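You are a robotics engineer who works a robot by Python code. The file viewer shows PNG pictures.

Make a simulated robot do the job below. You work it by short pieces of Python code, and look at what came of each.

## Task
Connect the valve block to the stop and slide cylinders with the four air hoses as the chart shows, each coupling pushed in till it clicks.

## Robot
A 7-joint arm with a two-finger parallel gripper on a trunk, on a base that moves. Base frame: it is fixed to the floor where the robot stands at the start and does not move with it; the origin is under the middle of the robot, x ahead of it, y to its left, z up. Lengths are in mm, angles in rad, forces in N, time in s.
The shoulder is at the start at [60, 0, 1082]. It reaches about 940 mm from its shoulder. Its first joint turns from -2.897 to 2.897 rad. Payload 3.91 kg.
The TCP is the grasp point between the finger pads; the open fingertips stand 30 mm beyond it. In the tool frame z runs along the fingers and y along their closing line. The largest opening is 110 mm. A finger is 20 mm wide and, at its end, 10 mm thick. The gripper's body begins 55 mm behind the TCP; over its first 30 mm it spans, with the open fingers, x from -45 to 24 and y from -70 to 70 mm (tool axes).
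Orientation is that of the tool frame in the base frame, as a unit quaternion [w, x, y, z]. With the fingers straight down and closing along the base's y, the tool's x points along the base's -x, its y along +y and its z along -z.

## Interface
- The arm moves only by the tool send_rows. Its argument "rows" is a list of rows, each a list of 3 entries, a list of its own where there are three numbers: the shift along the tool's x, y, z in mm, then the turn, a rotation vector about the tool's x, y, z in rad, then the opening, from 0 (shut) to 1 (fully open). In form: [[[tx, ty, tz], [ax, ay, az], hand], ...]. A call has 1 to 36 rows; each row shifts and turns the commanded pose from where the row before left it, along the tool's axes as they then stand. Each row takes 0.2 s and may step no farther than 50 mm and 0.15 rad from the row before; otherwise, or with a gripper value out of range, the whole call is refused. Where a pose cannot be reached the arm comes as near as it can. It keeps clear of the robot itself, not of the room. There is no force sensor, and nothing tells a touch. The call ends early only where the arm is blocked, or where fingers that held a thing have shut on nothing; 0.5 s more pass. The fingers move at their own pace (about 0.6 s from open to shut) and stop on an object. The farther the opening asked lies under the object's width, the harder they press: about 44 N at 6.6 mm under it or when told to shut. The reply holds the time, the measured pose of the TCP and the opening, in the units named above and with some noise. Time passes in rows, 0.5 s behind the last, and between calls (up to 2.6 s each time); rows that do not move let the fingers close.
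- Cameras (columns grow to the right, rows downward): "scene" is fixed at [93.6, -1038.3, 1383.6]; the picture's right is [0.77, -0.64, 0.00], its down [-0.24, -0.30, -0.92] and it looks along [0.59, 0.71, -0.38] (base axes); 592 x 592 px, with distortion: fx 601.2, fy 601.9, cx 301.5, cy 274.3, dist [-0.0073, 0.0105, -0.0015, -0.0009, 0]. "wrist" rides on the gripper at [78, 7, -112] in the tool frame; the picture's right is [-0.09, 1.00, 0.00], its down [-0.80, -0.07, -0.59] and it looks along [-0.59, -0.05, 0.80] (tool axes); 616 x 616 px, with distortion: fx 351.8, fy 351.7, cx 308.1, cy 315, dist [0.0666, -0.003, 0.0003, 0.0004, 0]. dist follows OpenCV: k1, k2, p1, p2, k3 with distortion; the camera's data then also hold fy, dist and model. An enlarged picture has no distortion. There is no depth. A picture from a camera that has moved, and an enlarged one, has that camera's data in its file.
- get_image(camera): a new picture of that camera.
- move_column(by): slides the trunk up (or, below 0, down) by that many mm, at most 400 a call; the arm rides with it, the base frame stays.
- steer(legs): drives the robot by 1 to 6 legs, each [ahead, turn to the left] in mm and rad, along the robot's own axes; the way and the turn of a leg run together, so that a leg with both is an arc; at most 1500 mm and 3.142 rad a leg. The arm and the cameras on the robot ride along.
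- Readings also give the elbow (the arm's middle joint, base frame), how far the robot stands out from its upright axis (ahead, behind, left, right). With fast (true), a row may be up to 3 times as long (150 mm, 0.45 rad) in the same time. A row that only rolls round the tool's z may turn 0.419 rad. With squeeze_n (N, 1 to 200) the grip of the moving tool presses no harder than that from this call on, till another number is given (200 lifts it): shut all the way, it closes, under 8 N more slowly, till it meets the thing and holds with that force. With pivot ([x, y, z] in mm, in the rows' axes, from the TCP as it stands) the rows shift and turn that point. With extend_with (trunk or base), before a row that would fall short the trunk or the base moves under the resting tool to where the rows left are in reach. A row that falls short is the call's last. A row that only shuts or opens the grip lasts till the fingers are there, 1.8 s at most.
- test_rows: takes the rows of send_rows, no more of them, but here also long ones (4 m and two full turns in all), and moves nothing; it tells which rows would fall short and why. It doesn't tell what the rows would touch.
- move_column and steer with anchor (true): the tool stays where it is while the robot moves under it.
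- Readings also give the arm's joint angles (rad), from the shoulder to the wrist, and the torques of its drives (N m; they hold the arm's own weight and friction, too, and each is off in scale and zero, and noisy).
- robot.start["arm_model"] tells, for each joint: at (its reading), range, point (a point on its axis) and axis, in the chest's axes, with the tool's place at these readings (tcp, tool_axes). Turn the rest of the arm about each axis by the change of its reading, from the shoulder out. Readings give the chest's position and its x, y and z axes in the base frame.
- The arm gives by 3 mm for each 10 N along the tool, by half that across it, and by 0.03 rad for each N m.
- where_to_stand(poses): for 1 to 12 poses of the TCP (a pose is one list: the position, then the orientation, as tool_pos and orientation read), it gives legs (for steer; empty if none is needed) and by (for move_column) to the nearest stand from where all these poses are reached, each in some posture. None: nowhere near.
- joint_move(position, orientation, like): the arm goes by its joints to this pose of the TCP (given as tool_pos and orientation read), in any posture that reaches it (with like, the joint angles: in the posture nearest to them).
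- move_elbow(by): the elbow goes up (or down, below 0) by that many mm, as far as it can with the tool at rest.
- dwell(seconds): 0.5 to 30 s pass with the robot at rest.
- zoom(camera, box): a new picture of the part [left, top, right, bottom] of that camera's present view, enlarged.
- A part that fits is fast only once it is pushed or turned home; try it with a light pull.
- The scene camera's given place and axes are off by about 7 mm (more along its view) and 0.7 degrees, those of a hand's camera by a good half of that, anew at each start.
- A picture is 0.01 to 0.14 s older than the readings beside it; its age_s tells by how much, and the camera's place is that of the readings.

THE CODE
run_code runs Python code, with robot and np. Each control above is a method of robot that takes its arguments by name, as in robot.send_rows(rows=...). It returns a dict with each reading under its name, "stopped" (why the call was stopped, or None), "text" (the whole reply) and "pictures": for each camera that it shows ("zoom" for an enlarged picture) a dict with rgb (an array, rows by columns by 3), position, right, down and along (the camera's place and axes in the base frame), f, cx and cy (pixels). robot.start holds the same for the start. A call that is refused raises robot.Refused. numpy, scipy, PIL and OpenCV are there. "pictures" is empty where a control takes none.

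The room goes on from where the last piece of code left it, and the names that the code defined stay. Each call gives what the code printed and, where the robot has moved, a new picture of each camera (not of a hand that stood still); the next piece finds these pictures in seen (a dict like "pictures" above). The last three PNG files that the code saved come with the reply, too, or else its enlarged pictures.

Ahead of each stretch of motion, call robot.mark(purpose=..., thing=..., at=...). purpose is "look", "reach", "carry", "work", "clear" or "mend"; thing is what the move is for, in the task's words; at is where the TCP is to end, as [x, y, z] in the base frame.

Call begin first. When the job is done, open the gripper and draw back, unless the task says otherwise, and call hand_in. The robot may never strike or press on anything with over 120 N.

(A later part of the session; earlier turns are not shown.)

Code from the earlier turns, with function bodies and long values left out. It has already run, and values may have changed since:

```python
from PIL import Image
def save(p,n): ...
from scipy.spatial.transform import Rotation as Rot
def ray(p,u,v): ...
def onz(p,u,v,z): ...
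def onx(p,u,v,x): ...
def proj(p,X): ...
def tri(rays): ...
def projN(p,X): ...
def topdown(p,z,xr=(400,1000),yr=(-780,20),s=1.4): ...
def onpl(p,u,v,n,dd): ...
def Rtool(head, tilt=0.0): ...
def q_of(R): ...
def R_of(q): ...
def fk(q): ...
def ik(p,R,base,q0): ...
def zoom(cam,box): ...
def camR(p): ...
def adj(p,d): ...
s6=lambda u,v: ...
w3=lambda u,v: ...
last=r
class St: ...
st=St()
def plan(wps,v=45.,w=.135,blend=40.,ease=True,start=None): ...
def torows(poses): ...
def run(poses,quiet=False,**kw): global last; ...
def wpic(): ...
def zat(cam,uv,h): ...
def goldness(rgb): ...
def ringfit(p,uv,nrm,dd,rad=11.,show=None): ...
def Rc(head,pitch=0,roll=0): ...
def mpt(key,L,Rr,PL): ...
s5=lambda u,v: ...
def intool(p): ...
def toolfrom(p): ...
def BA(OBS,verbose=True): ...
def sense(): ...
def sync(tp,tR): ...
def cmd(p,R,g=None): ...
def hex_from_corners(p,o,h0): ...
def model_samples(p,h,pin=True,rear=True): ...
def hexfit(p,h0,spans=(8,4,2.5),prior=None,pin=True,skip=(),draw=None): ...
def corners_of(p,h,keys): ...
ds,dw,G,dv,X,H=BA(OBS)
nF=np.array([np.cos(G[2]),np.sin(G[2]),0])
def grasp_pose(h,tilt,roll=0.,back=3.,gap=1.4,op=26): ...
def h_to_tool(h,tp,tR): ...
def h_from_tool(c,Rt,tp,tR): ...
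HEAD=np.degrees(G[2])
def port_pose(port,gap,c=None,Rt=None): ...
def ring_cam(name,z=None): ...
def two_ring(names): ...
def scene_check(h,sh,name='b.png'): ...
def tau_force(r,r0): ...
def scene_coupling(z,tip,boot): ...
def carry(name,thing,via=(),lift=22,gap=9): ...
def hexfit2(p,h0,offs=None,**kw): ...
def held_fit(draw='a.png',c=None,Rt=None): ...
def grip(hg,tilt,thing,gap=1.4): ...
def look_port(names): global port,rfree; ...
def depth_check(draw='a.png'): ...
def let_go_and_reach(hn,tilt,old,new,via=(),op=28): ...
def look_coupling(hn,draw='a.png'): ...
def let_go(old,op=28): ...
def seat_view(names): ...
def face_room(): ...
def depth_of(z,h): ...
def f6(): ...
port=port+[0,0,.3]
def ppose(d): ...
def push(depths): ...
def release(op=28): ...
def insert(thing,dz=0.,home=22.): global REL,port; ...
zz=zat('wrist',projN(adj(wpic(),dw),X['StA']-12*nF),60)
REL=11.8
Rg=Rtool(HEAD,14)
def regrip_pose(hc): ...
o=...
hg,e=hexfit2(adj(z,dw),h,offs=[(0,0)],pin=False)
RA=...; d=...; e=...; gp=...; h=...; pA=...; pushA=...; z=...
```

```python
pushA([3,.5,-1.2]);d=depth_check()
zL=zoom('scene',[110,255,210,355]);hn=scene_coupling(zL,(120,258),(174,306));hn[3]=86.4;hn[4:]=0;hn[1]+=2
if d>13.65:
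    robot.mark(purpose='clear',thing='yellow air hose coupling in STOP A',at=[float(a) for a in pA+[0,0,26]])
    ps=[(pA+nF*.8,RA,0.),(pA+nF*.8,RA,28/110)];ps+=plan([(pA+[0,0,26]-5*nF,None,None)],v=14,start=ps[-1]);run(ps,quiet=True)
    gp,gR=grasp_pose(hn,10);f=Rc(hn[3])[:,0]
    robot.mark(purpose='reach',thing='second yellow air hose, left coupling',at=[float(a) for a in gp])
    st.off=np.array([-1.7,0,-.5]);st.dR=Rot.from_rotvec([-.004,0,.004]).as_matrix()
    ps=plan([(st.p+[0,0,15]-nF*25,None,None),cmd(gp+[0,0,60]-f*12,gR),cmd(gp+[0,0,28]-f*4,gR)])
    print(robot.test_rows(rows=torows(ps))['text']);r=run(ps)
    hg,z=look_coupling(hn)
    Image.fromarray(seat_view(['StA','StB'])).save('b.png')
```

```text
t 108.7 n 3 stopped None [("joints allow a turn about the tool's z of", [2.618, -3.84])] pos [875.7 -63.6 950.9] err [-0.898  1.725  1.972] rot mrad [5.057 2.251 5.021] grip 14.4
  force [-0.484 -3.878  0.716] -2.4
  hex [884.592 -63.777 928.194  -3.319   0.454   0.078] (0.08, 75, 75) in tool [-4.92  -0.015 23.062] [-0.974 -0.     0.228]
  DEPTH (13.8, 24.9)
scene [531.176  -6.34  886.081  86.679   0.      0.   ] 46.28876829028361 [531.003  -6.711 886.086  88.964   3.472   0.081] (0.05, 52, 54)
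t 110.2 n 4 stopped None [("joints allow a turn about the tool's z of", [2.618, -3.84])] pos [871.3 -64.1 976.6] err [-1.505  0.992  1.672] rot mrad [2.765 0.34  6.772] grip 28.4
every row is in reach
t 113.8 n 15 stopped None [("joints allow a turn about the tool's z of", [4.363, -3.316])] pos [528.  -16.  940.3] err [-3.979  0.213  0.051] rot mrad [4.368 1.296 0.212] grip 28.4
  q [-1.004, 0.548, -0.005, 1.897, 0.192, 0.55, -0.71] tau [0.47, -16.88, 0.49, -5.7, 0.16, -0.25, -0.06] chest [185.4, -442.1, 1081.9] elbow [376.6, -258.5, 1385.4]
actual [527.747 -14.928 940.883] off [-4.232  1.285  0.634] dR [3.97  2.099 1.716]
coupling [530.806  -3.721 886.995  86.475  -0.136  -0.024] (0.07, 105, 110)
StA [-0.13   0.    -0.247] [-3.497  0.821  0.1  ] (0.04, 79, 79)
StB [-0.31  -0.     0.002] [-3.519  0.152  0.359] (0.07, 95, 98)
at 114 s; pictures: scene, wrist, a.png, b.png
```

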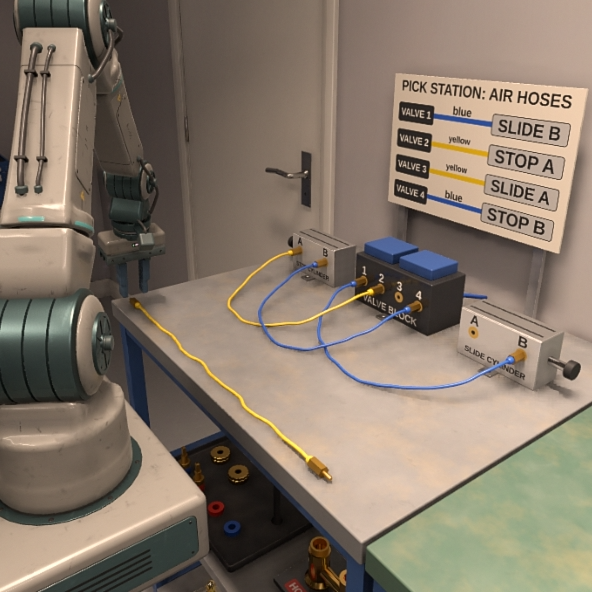

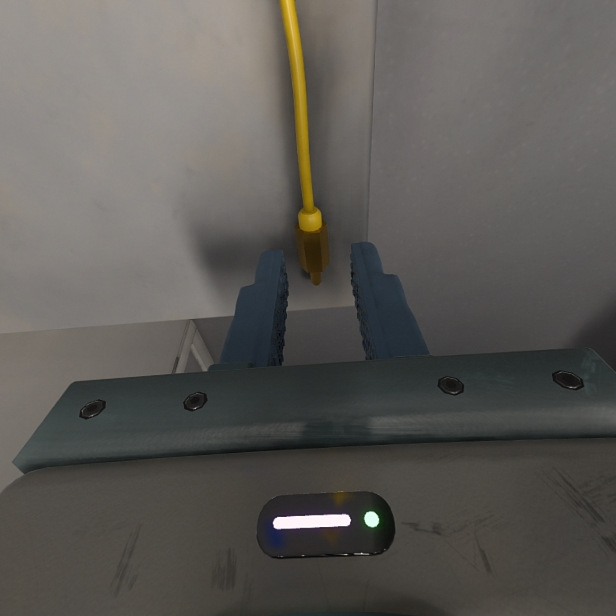

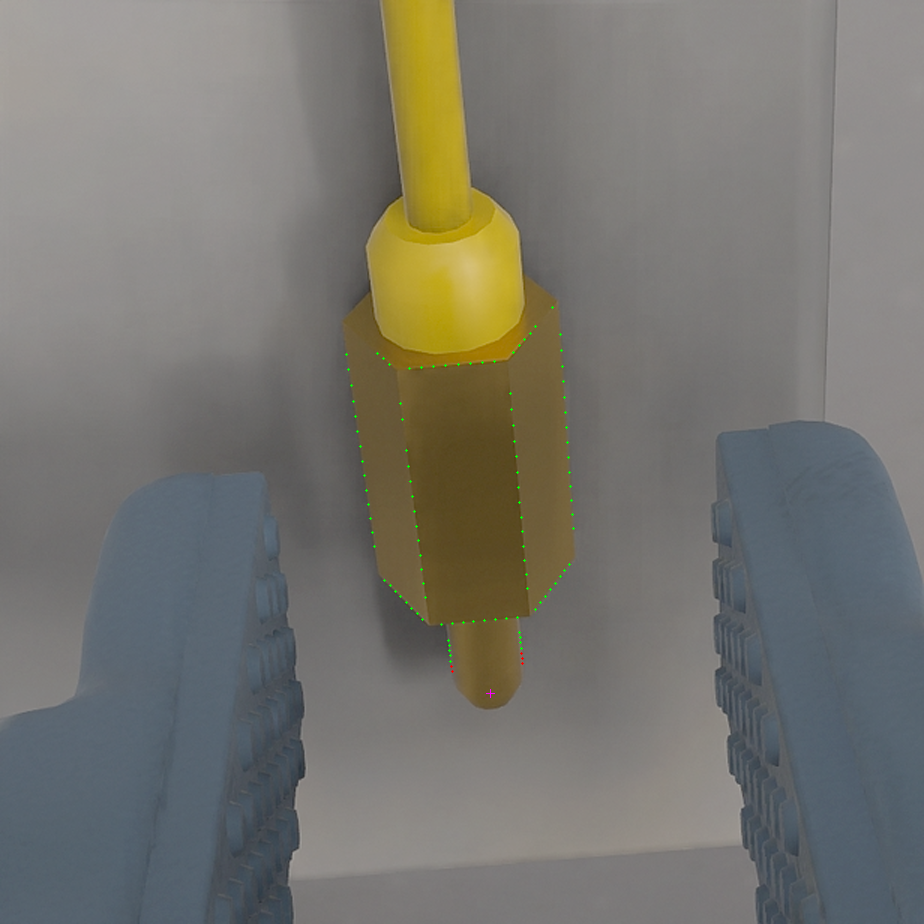

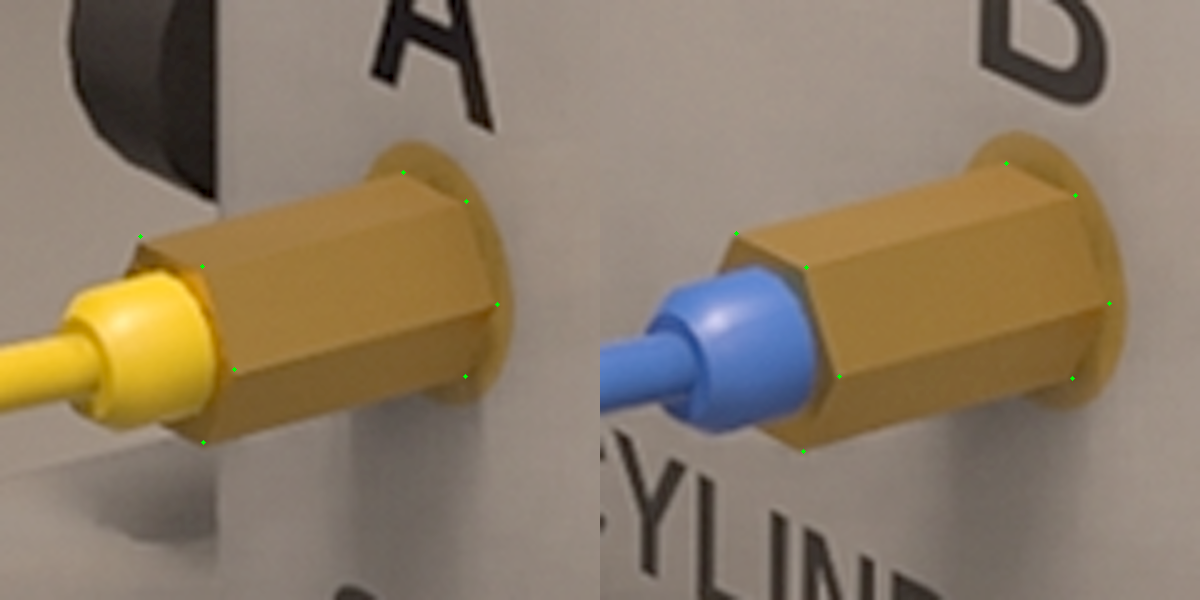

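```python
if grip(hg,10,'second yellow air hose, left coupling',gap=1.1):
    r=None;offg,dRg=st.off.copy(),st.dR.copy()
    st.off=np.array([-1.2,1.,-.6]);st.dR=Rot.from_rotvec([.002,.002,.003]).as_matrix()
    r=carry('V3','yellow air hose coupling to VALVE 3',via=[[650,-90,1020],[780,-350,1010]],gap=11)
    if r: h=look_port(['V3']);print(face_room())
```

```text
t 115.1 n 3 stopped None [("joints allow a turn about the tool's z of", [4.538, -3.316])] pos [530.8 -12.  913.2] err [-3.779  0.464  1.475] rot mrad [-0.657  1.67   4.988] grip 14.5
  hex [530.649  -3.57  886.89   86.619  -0.376  -0.307] (0.07, 74, 75) in tool [-2.474 -0.05  27.424] [-0.985 -0.004  0.175]
  planned [-2.954  0.    26.276]
t 119.8 n 21 stopped None [("joints allow a turn about the tool's z of", [3.491, -3.84])] pos [ 836.3 -370.   958. ] err [0.724 1.759 2.282] rot mrad [ 7.113 -2.873  0.813] grip 14.5
  q [-0.515, 0.728, -0.483, 1.595, 0.433, 0.74, -0.12] tau [-0.11, -20.31, -2.75, -5.7, 0.09, -0.29, -0.08] chest [185.4, -442.2, 1082.0] elbow [499.7, -337.6, 1341.4]
  hex [ 840.726 -371.094  931.146   -3.059    0.212    0.068] (0.07, 72, 72) in tool [-2.303 -0.026 27.166] [-0.984  0.004  0.176]
actual [ 833.592 -370.83   957.458] off [-1.984  0.929  1.74 ] dR [ 8.287 -3.154  2.946]
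  ring V3 [-0.432 -0.636  0.769] 0.033 112
  map shift by baseline [ 0.166 -0.684  0.243] [ 0. -0.]
tip-port (fwd,left,up) [-12.075   0.952   2.453]
3.92496055337992
at 120 s; pictures: scene, wrist, b.png, a.png, c.png
```

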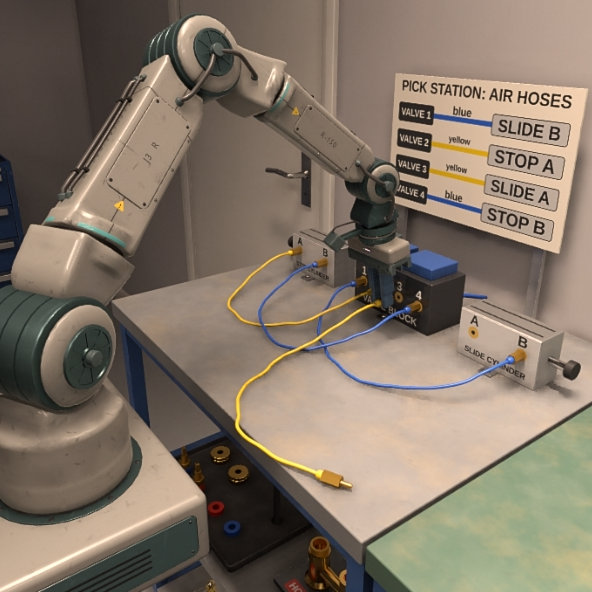

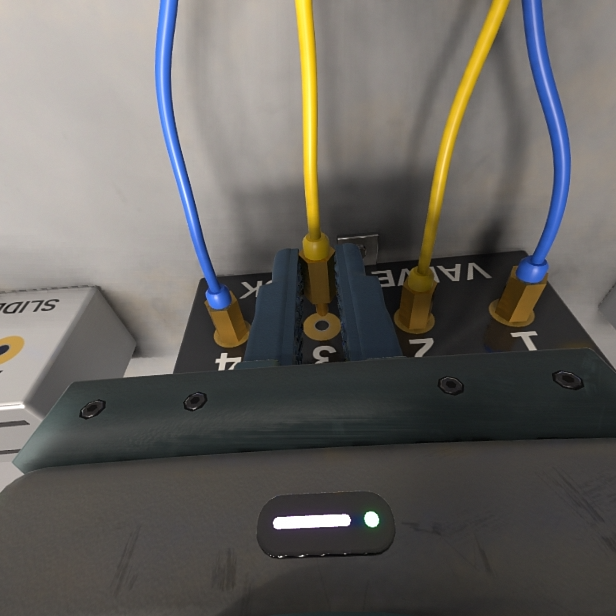

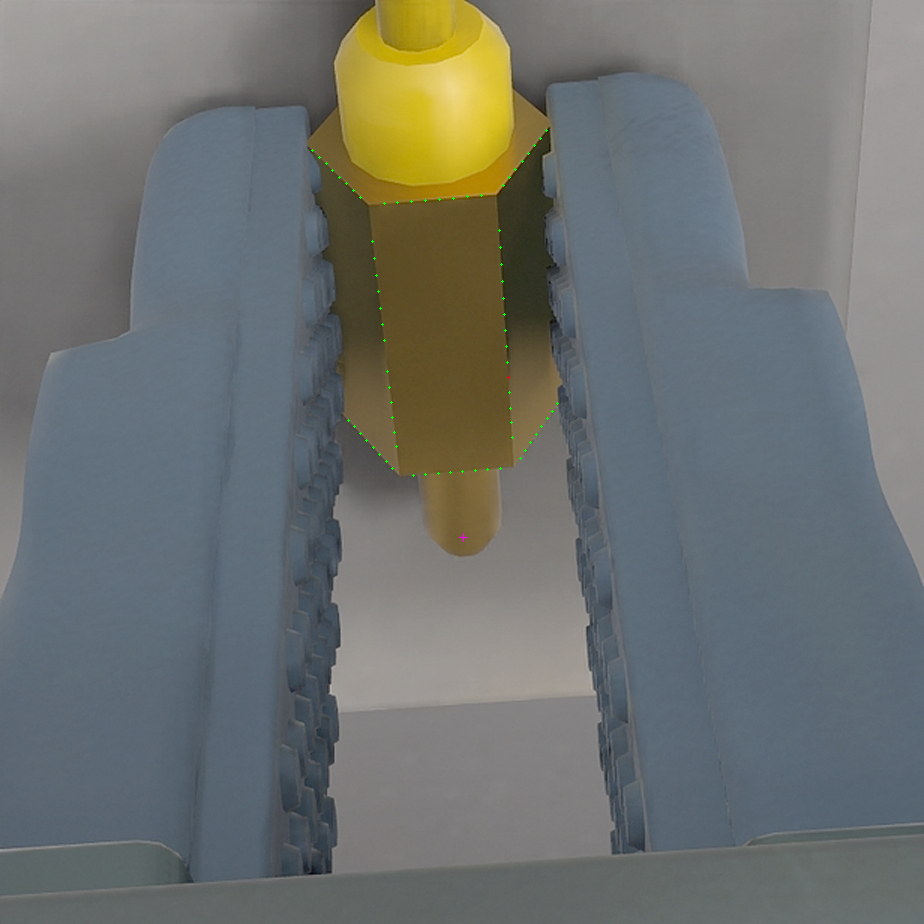

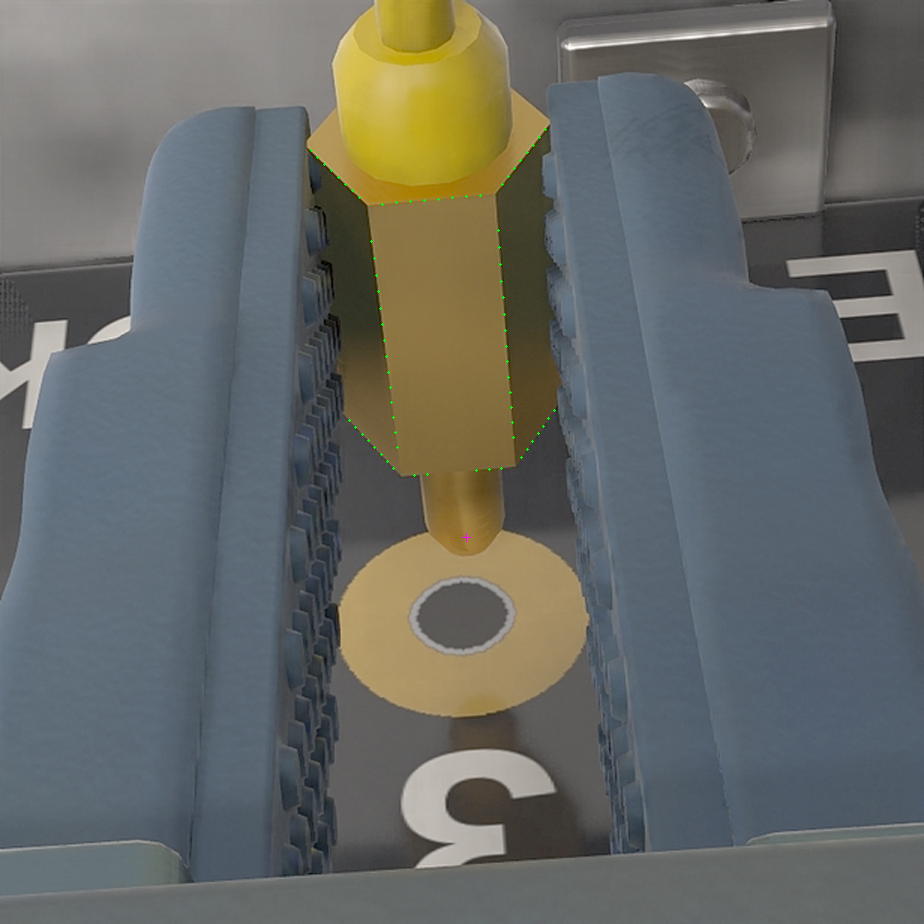

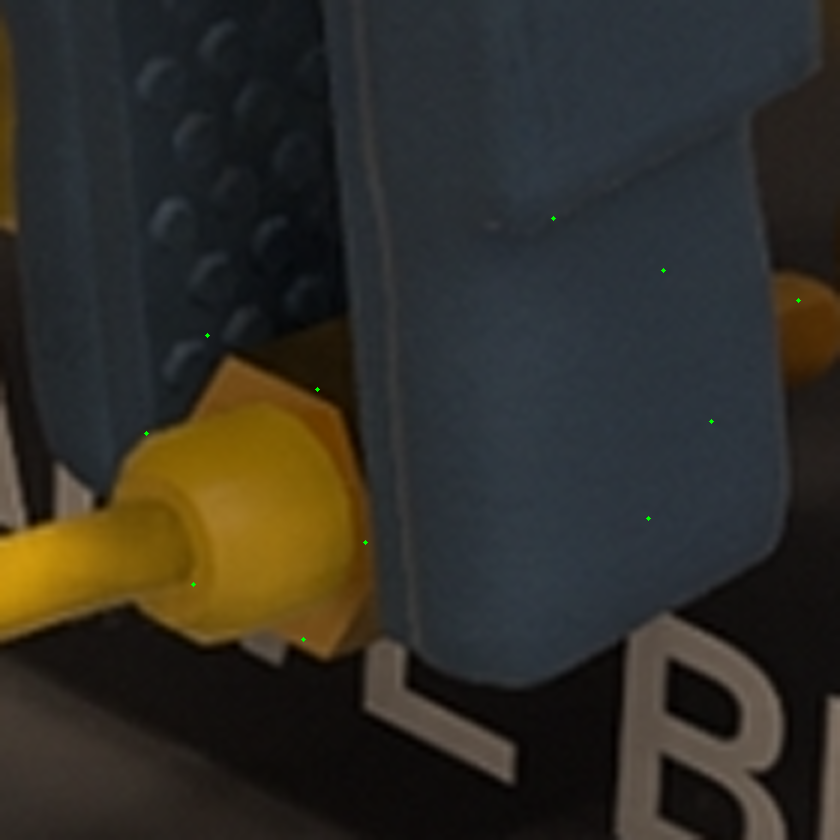

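```python
sh=np.array([-1.3,-.58,1.55]);port=X['V3']+sh;scene_check(h,sh,'c.png');print(Rc(HEAD).T@(h[:3]+26*Rc(*h[3:])[:,0]-port))
def insert(thing,dz=0.,home=22.):
    global port,REL
    port=port+[0,0,dz]
    robot.mark(purpose='work',thing=thing,at=[float(a) for a in port_pose(port,-14)[0]])
    push([-6,-2,1,4,7]);d=depth_check()
    if d<3.3 or f6()>8: print('NOT ENTERED');return False
    home=home-np.clip(d-5,-1,2)
    push([11,15,18.5,home]);d=depth_check();F=f6()
    if d<13.8 or F<12: print('NOT HOME');return False
    REL=home-F/2.05;pull=REL-4.5/2.05
    push([(home+REL)/2-1,REL-.3,pull]);d2=depth_check();REL+=.6
    return d-d2<.27
print(insert('yellow air hose coupling into VALVE 3'))
zR=zoom('scene',[285,425,385,525]);save(zR,'b.png')
```

```text
[-10.605   0.938   1.145]
t 121.2 n 5 stopped None [("joints allow a turn about the tool's z of", [3.491, -3.84])] pos [ 853.2 -370.4  955.2] err [-0.012  2.947  0.505] rot mrad [ 4.23  -0.659  1.754] grip 14.5
  cmd 7 force [ 2.595 -0.344 -1.066] F6 2.0
  hex [ 858.366 -371.328  928.093   -3.684    0.13    -0.695] (0.06, 74, 75) in tool [-2.345 -0.027 27.212] [-0.985  0.004  0.171]
  DEPTH (6.05, 22.7)
t 122.1 n 4 stopped None [("joints allow a turn about the tool's z of", [3.491, -3.84])] pos [ 859.7 -372.2  957.4] err [-7.249  1.989  2.841] rot mrad [ 3.072 12.462 -0.506] grip 14.5
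  cmd 20.95 force [12.044  0.341 -1.201] F6 11.6
  hex [ 865.82  -371.876  929.398   -3.74    -0.264   -0.949] (0.07, 71, 75) in tool [-2.282 -0.041 27.16 ] [-0.985  0.001  0.171]
  DEPTH (14.1, 13.9)
NOT HOME
False
at 122 s; pictures: scene, wrist, c.png, a.png, b.png
```

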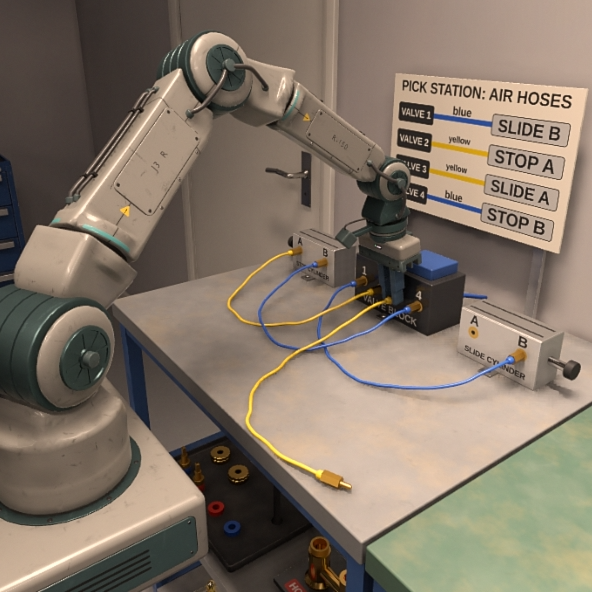

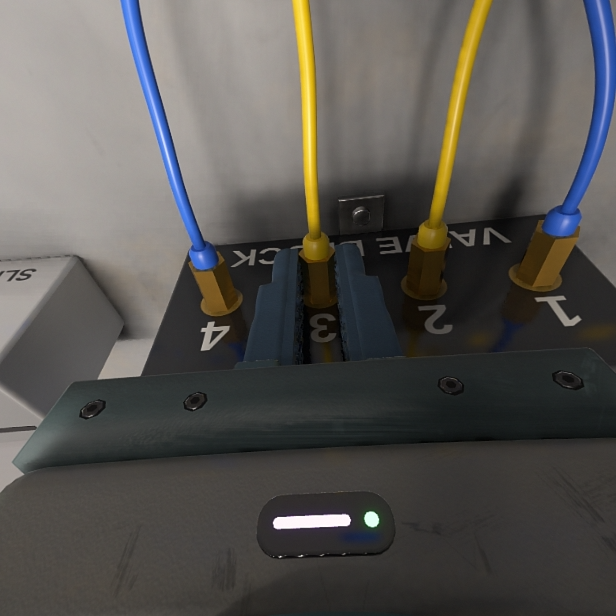

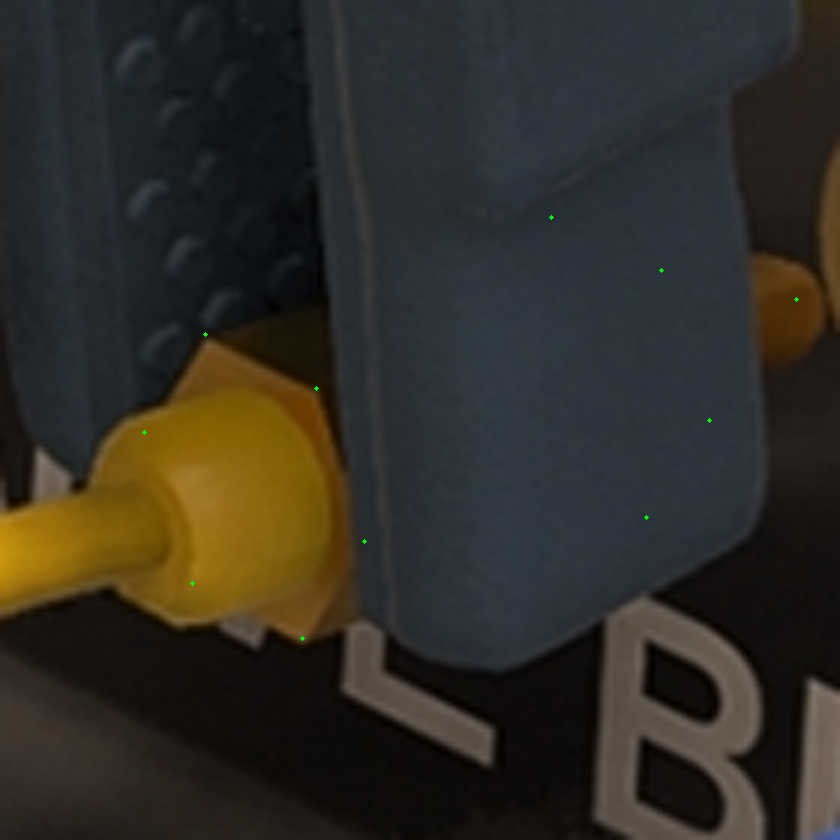

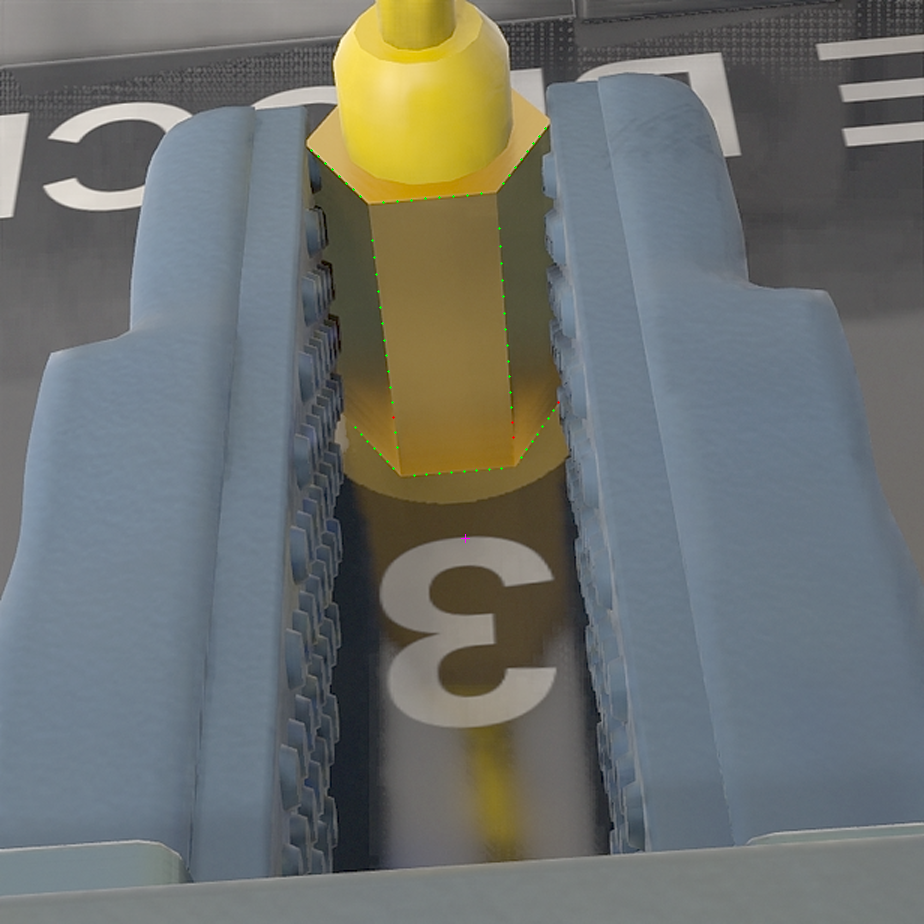

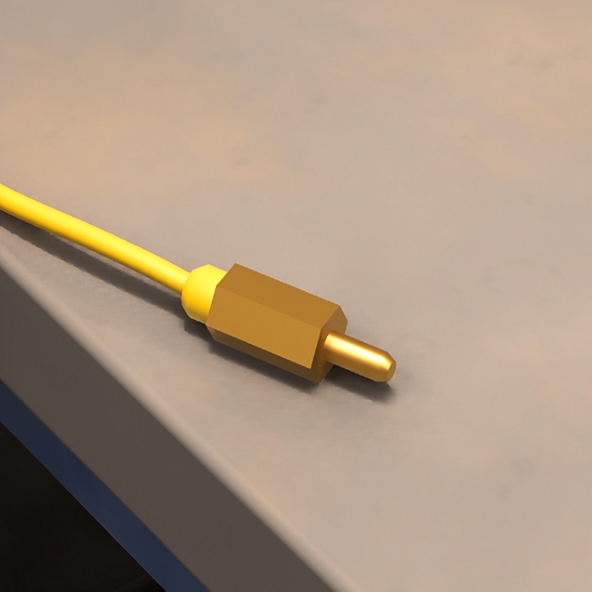

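```python
push([23.2]);d=depth_check()
push([18,14.5,12.6]);d2=depth_check();REL=14.8
hn=scene_coupling(zR,(390,370),(186,286))
if d2>13.8:
    r=let_go_and_reach(hn,10,'yellow air hose coupling in VALVE 3','second yellow air hose, right coupling')
    hg,z=look_coupling(hn)
```

```text
t 122.8 n 1 stopped None [("joints allow a turn about the tool's z of", [3.491, -3.84])] pos [ 859.7 -372.4  957.4] err [-9.389  1.92   2.919] rot mrad [ 7.012 18.391  3.8  ] grip 14.5
  cmd 23.2 force [16.78   1.216 -1.351] F6 16.5
  hex [ 866.553 -372.151  929.23    -3.709   -0.231   -0.835] (0.07, 73, 75) in tool [-2.333 -0.043 27.271] [-0.985  0.     0.17 ]
  DEPTH (14.1, 13.7)
t 123.5 n 3 stopped None [("joints allow a turn about the tool's z of", [3.491, -3.84])] pos [ 859.5 -372.5  957.2] err [0.699 1.19  2.505] rot mrad [ 5.701 -0.683  7.9  ] grip 14.5
  cmd 12.6 force [-2.471 -2.905  2.004] F6 -2.2
  hex [ 865.826 -372.467  930.392   -3.444    0.202   -0.776] (0.05, 71, 74) in tool [-2.279 -0.027 27.145] [-0.986  0.001  0.169]
  DEPTH (14.1, 13.1)
scene [ 493.38  -616.45   886.081  -70.793    0.       0.   ] 46.666120847503464 [ 493.593 -616.69   886.099  -70.983    0.03    -0.099] (0.09, 114, 114)
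t 124.9 n 4 stopped None [("joints allow a turn about the tool's z of", [3.491, -3.84])] pos [ 856.  -373.6  978.4] err [-0.007 -0.082  1.705] rot mrad [ 3.911 -4.803  3.709] grip 28.4
would fall short: row 11 (row 11: joint 4 at its end (1 is at the shoulder); short by 18.0 mm and 0.035 rad; the last pose is in reach with the trunk moved by -50.0 mm; with extend_with the robot looks for a place from which the rows are in reach)
actual [ 855.072 -371.856  977.87 ] off [-0.935  1.662  1.175] dR [ 5.126 -1.898  2.334]
Traceback (most recent call last):
  File "code68", line 6, in <module>
    hg,z=look_coupling(hn)
         ~~~~~~~~~~~~~^^^^
  File "code39", line 14, in look_coupling
    h,e=hexfit(adj(z,dw),hn,spans=(25,12,6,3,2.5),prior=pr)
        ~~~~~~^^^^^^^^^^^^^^^^^^^^^^^^^^^^^^^^^^^^^^^^^^^^^
  File "code23", line 42, in hexfit
    s=least_squares(f,h,loss='cauchy',f_scale=max(.5,sp/6));h=s.x
  File "code23", line 41, in f
    e=((projN(p,Mk@Rc(*h[3:]).T+h[:3])-E)*nk).sum(1);return e if prior is None else np.r_[e,prior(h)]
        ~~~~~~~~~~~~~~~~~~~~~~~~~~~~~~^~
ValueError: operands could not be broadcast together with shapes (0,2) (0,)
at 125 s; pictures: scene, wrist, a.png
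```

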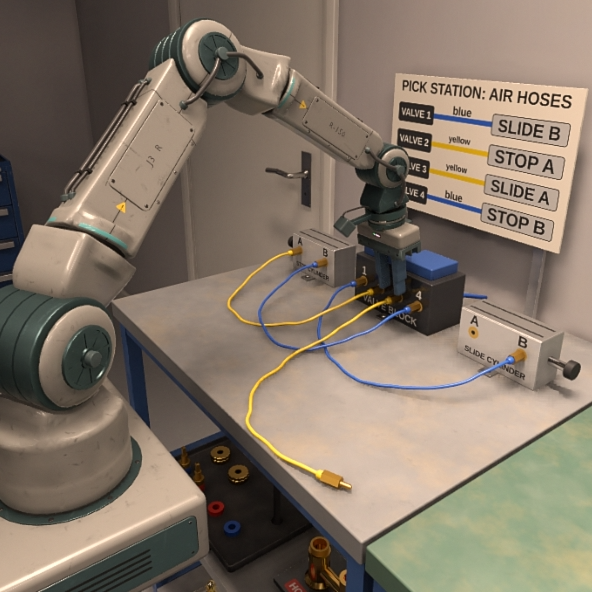

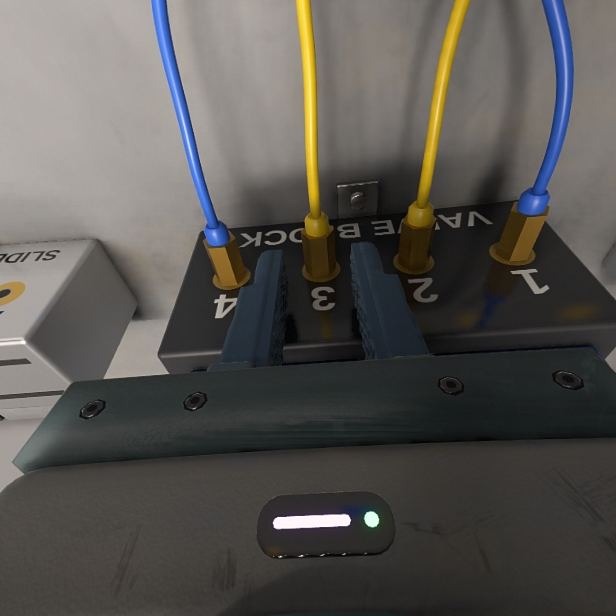

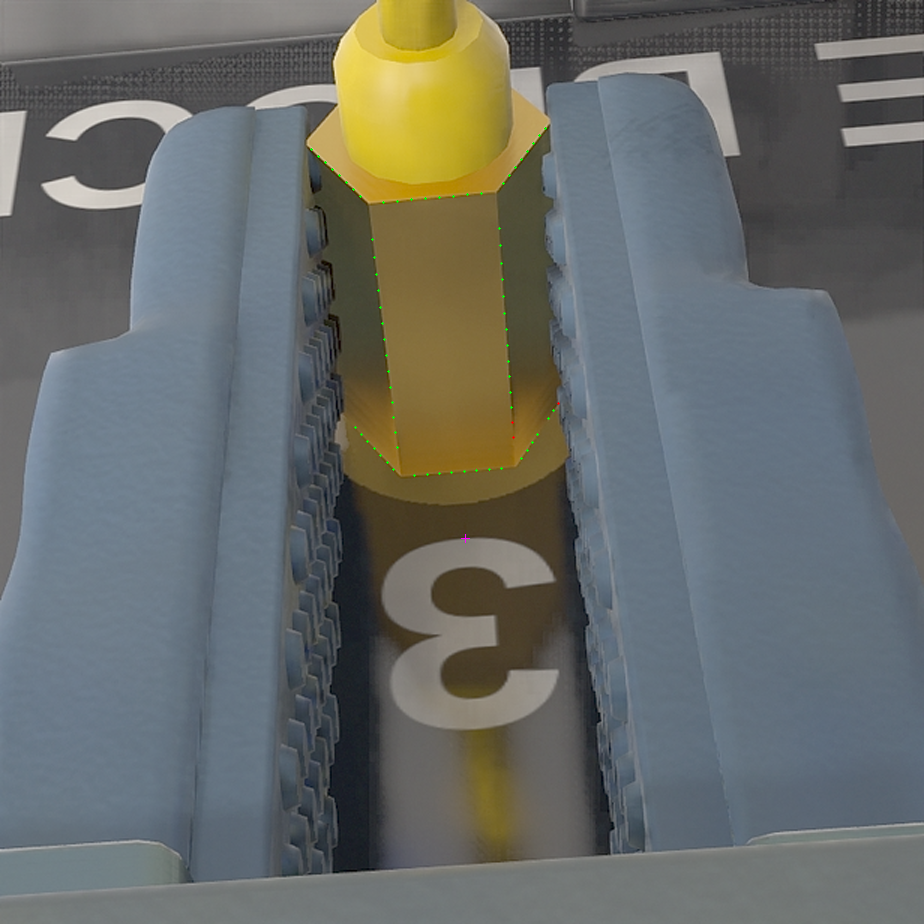

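```python
st.off=np.array([0,-.3,1.2])
gp,gR=grasp_pose(hn,0);f=Rc(hn[3])[:,0]
ps=plan([(st.p+[0,0,15]-nF*25,None,None),cmd(gp+[8,0,60],gR),cmd(gp+[0,0,28],gR)])
t=robot.test_rows(rows=torows(ps+[(*cmd(gp,gR)[:2],st.g)]))['text'];print(t)
if 'every row' in t:
    robot.mark(purpose='reach',thing='second yellow air hose, right coupling',at=[float(a) for a in gp])
    r=run(ps);hg,z=look_coupling(hn)
```

```text
every row is in reach
t 127.7 n 12 stopped None [("joints allow a turn about the tool's z of", [3.665, -4.887])] pos [ 490.8 -614.5  936. ] err [-1.816 -0.946 -1.369] rot mrad [ 3.502 -0.725  5.833] grip 28.4
  q [-0.251, 0.332, -0.88, 2.501, 0.559, 0.489, 0.082] tau [-0.26, -9.03, -2.07, -3.79, -0.05, -0.02, 0.03] chest [186.1, -442.6, 1083.2] elbow [393.8, -444.6, 1433.0]
actual [ 488.931 -613.315  934.233] off [-3.685  0.239 -3.136] dR [ 4.485 -1.051  6.615]
coupling [ 492.221 -617.042  885.718  -70.885   -0.254    0.007] (0.08, 115, 118)
at 128 s; pictures: scene, wrist, a.png
```

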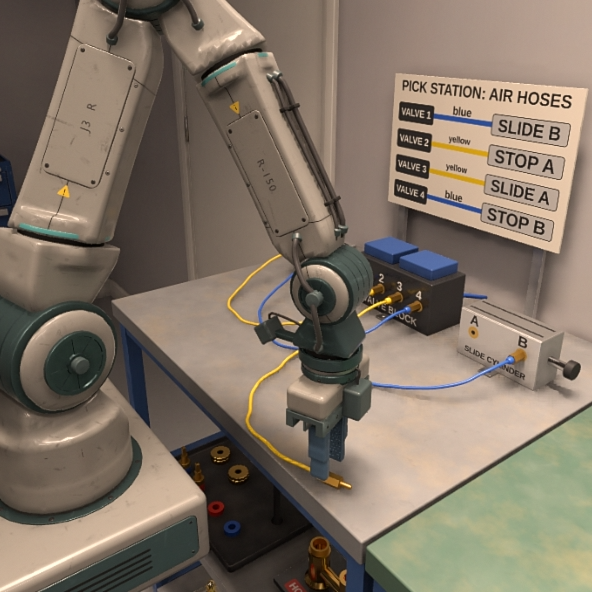

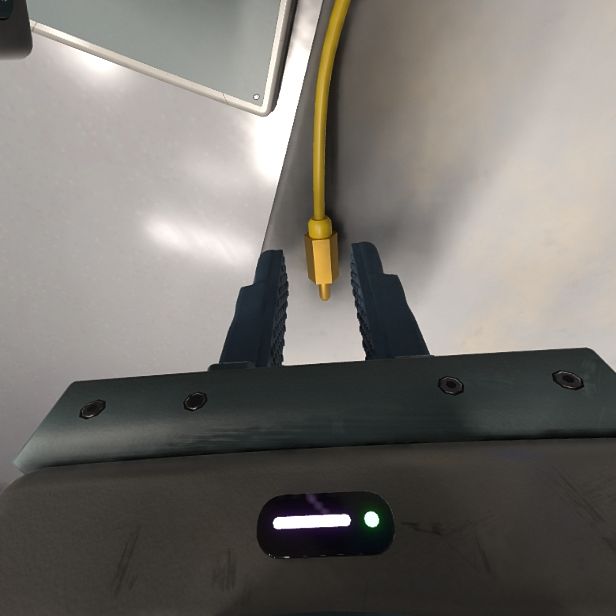

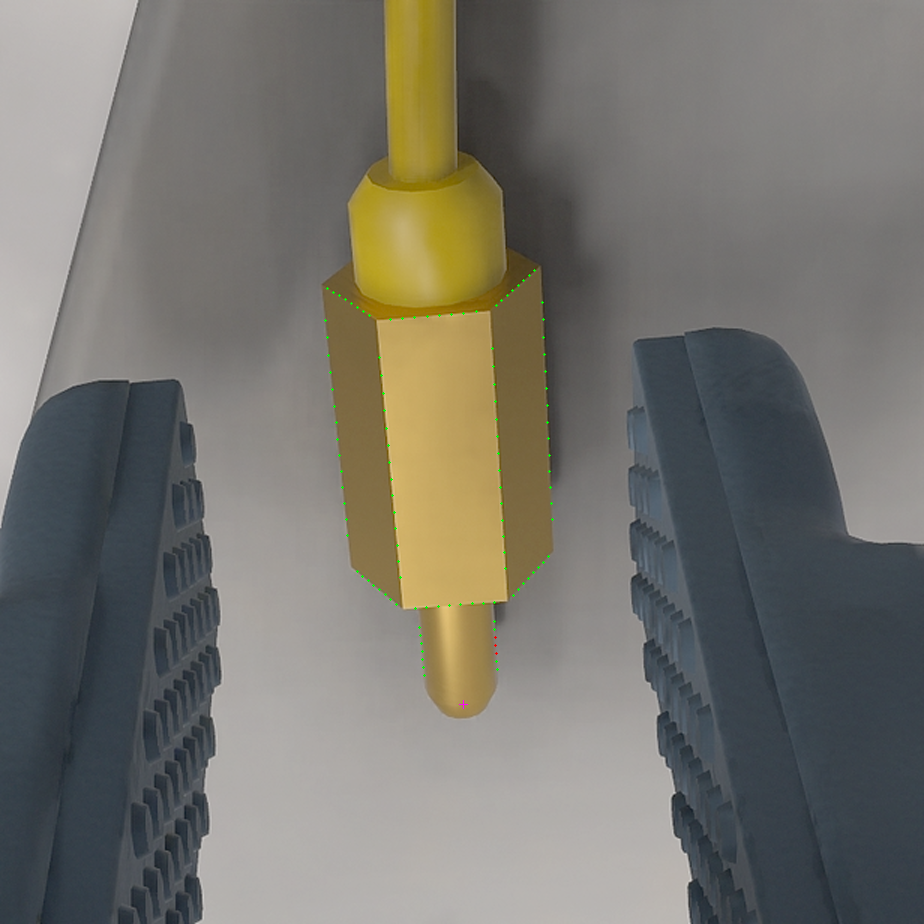

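```python
if grip(hg,0,'second yellow air hose, right coupling',gap=1.5):
    st.off=np.array([-1.5,1.5,-.8]);st.dR=Rot.from_rotvec([.003,.0,.002]).as_matrix()
    r=carry('SlA','yellow air hose coupling to SLIDE A',via=[[670,-570,1000]],gap=9.5)
    if r:
        h=look_port(['SlA']);print(face_room())
        sh=ring_cam('SlA')[2]-X['SlA']+[-.2,0,.2];port=X['SlA']+sh;scene_check(h,sh,'c.png');print(Rc(HEAD).T@(h[:3]+26*Rc(*h[3:])[:,0]-port))
```

```text
t 129.0 n 3 stopped None [("joints allow a turn about the tool's z of", [3.665, -4.887])] pos [ 495.2 -615.6  912.3] err [ 0.276 -1.153 -1.123] rot mrad [4.025 1.74  6.781] grip 14.4
  hex [ 494.961 -617.246  886.48   -70.803    0.      -0.169] (0.09, 76, 76) in tool [-2.867 -0.032 24.289] [-1.     0.001  0.002]
  planned [-3.    0.   24.57]
t 132.4 n 15 stopped None [("joints allow a turn about the tool's z of", [3.84, -3.491])] pos [ 831.9 -541.3  953.7] err [0.642 1.364 0.069] rot mrad [5.118 1.834 2.697] grip 14.4
  q [-0.192, 0.808, -0.487, 1.443, 0.417, 0.995, -0.382] tau [0.2, -21.68, -2.84, -6.13, 0.11, -0.08, -0.08] chest [184.6, -443.4, 1081.1] elbow [542.6, -422.5, 1317.6]
  hex [ 832.592 -539.897  927.484   -3.764   -0.156    0.129] (0.11, 68, 71) in tool [-2.905 -0.041 24.356] [-1.    -0.004  0.001]
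actual [ 829.736 -539.732  951.845] off [-1.523  2.933 -1.786] dR [5.324 3.565 3.207]
  ring SlA [-0.264  0.731 -0.065] 0.024 115
  map shift by baseline [-0.154  0.721 -0.194] [ 0. -0.]
tip-port (fwd,left,up) [-9.465  0.647 -0.941]
4.89986323464994
[-9.168  0.656 -1.254]
at 132 s; pictures: scene, wrist, b.png, a.png, c.png
```

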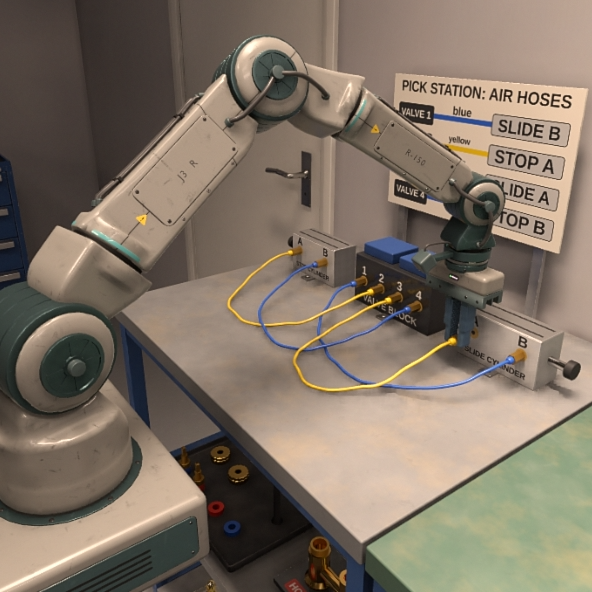

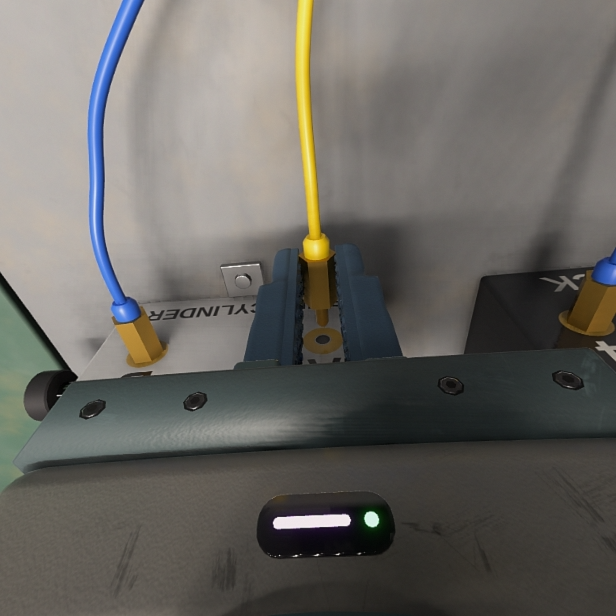

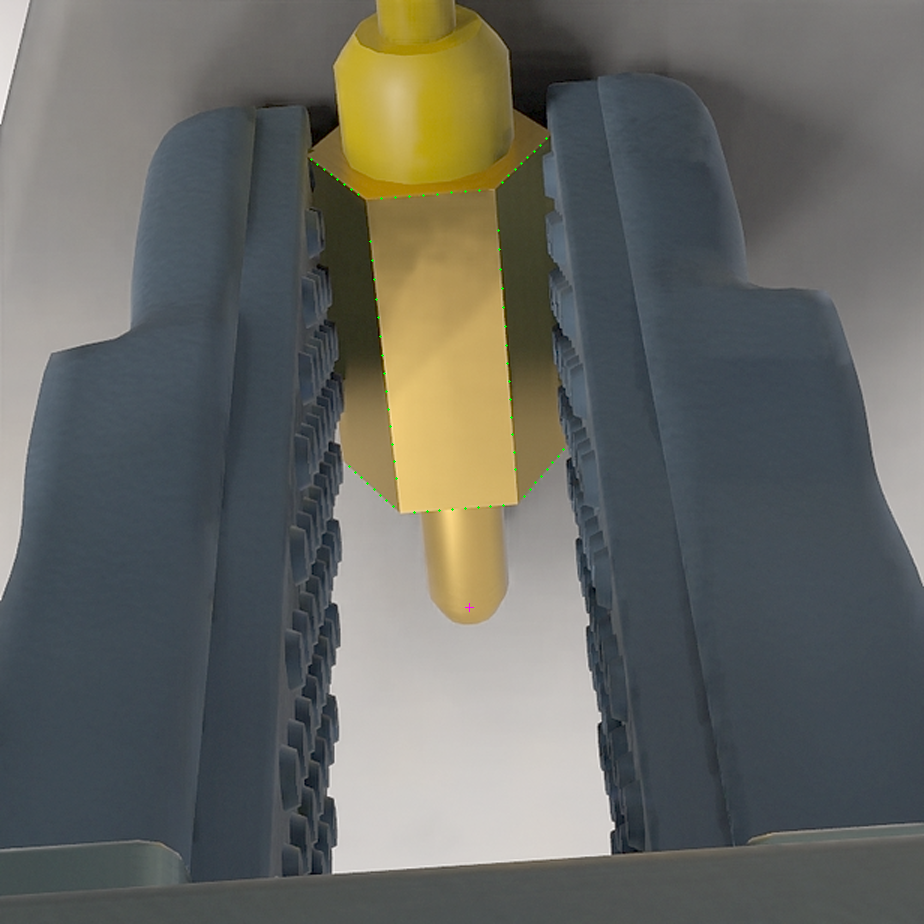

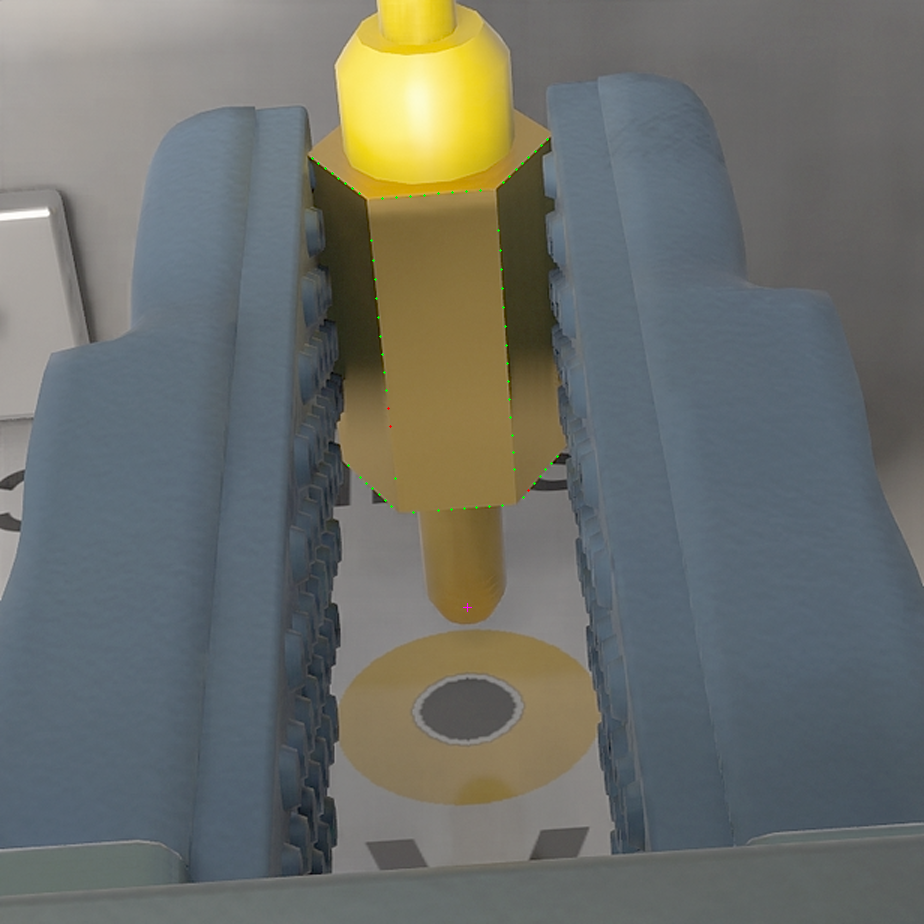

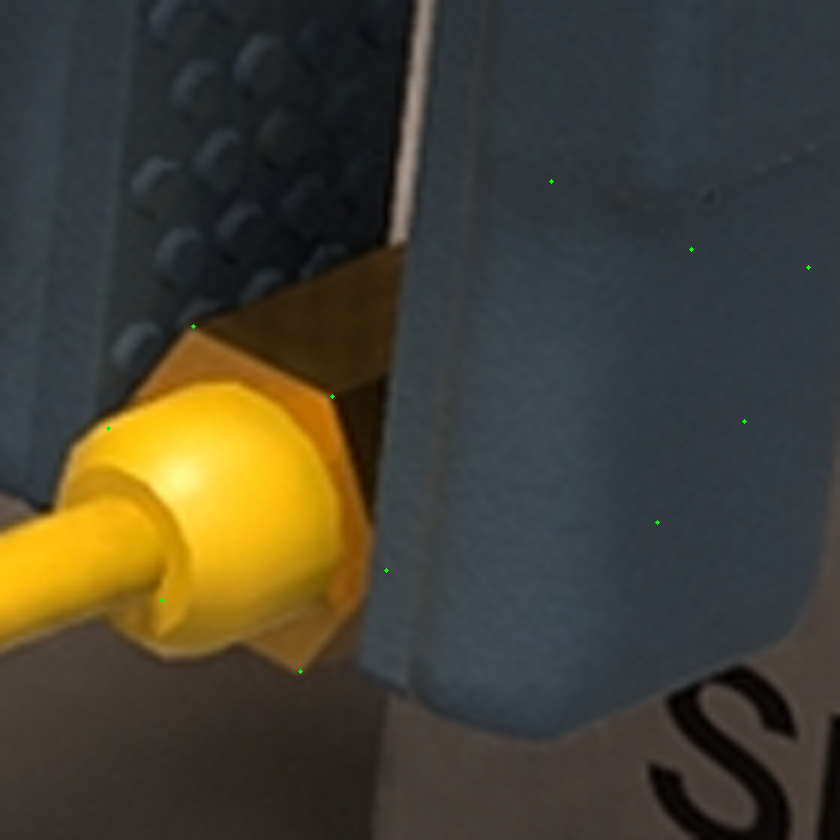

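```python
ok=insert('yellow air hose coupling into SLIDE A',dz=-.2,home=22.5);print(ok)
Image.fromarray(seat_view(['StA','StB','V1','V2','V3','V4'])).save('b.png')
```

```text
t 133.8 n 5 stopped None [("joints allow a turn about the tool's z of", [3.665, -3.491])] pos [ 844.5 -543.4  954. ] err [-2.785  0.982 -0.607] rot mrad [3.312 2.543 6.191] grip 14.4
  cmd 7 force [ 4.511 -0.406 -0.805] F6 4.3
  hex [ 847.589 -543.229  930.658   -3.286   -0.025   -0.017] (0.08, 75, 76) in tool [-2.928 -0.041 24.434] [-1.    -0.003  0.004]
  DEPTH (4.7, 23.3)
t 134.9 n 4 stopped None [("joints allow a turn about the tool's z of", [3.665, -3.316])] pos [ 854.7 -543.   955.2] err [-8.102  2.333  0.75 ] rot mrad [10.247 22.775  6.171] grip 14.4
  cmd 22.8 force [21.258  0.163  0.282] F6 20.7
  hex [ 855.738 -543.093  929.448   -3.199   -0.834    0.409] (0.13, 74, 74) in tool [-2.995 -0.032 24.612] [-1.    -0.003  0.006]
  DEPTH (13.95, 16.1)
t 135.8 n 3 stopped None [("joints allow a turn about the tool's z of", [3.665, -3.491])] pos [ 854.3 -542.7  954.9] err [3.515 1.897 0.293] rot mrad [-0.861 -3.337  4.199] grip 14.4
  cmd 10.507317073170732 force [-8.     0.344  4.631] F6 -7.7
  hex [ 856.515 -543.282  929.006   -3.325    0.309   -0.136] (0.08, 74, 74) in tool [-3.002 -0.051 24.545] [-1.    -0.003  0.002]
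  DEPTH (13.9, 18.8)
True
StA [-0.124  0.    -0.245] [-3.496  0.805  0.089] (0.05, 81, 82)
StB [-0.296 -0.    -0.028] [-3.518  0.233  0.332] (0.07, 95, 97)
V1 [-0.086 -0.    -0.278] [-3.541  0.817  0.182] (0.11, 82, 85)
V2 [ 0.174  0.    -0.351] [-3.455  0.905  0.328] (0.11, 97, 97)
V3 [ 0.279 -0.    -0.358] [-3.514  0.649 -0.734] (0.06, 96, 98)
V4 [ 0.182 -0.    -0.067] [-3.502 -0.106  0.371] (0.11, 92, 95)
at 136 s; pictures: scene, wrist, a.png, b.png
```

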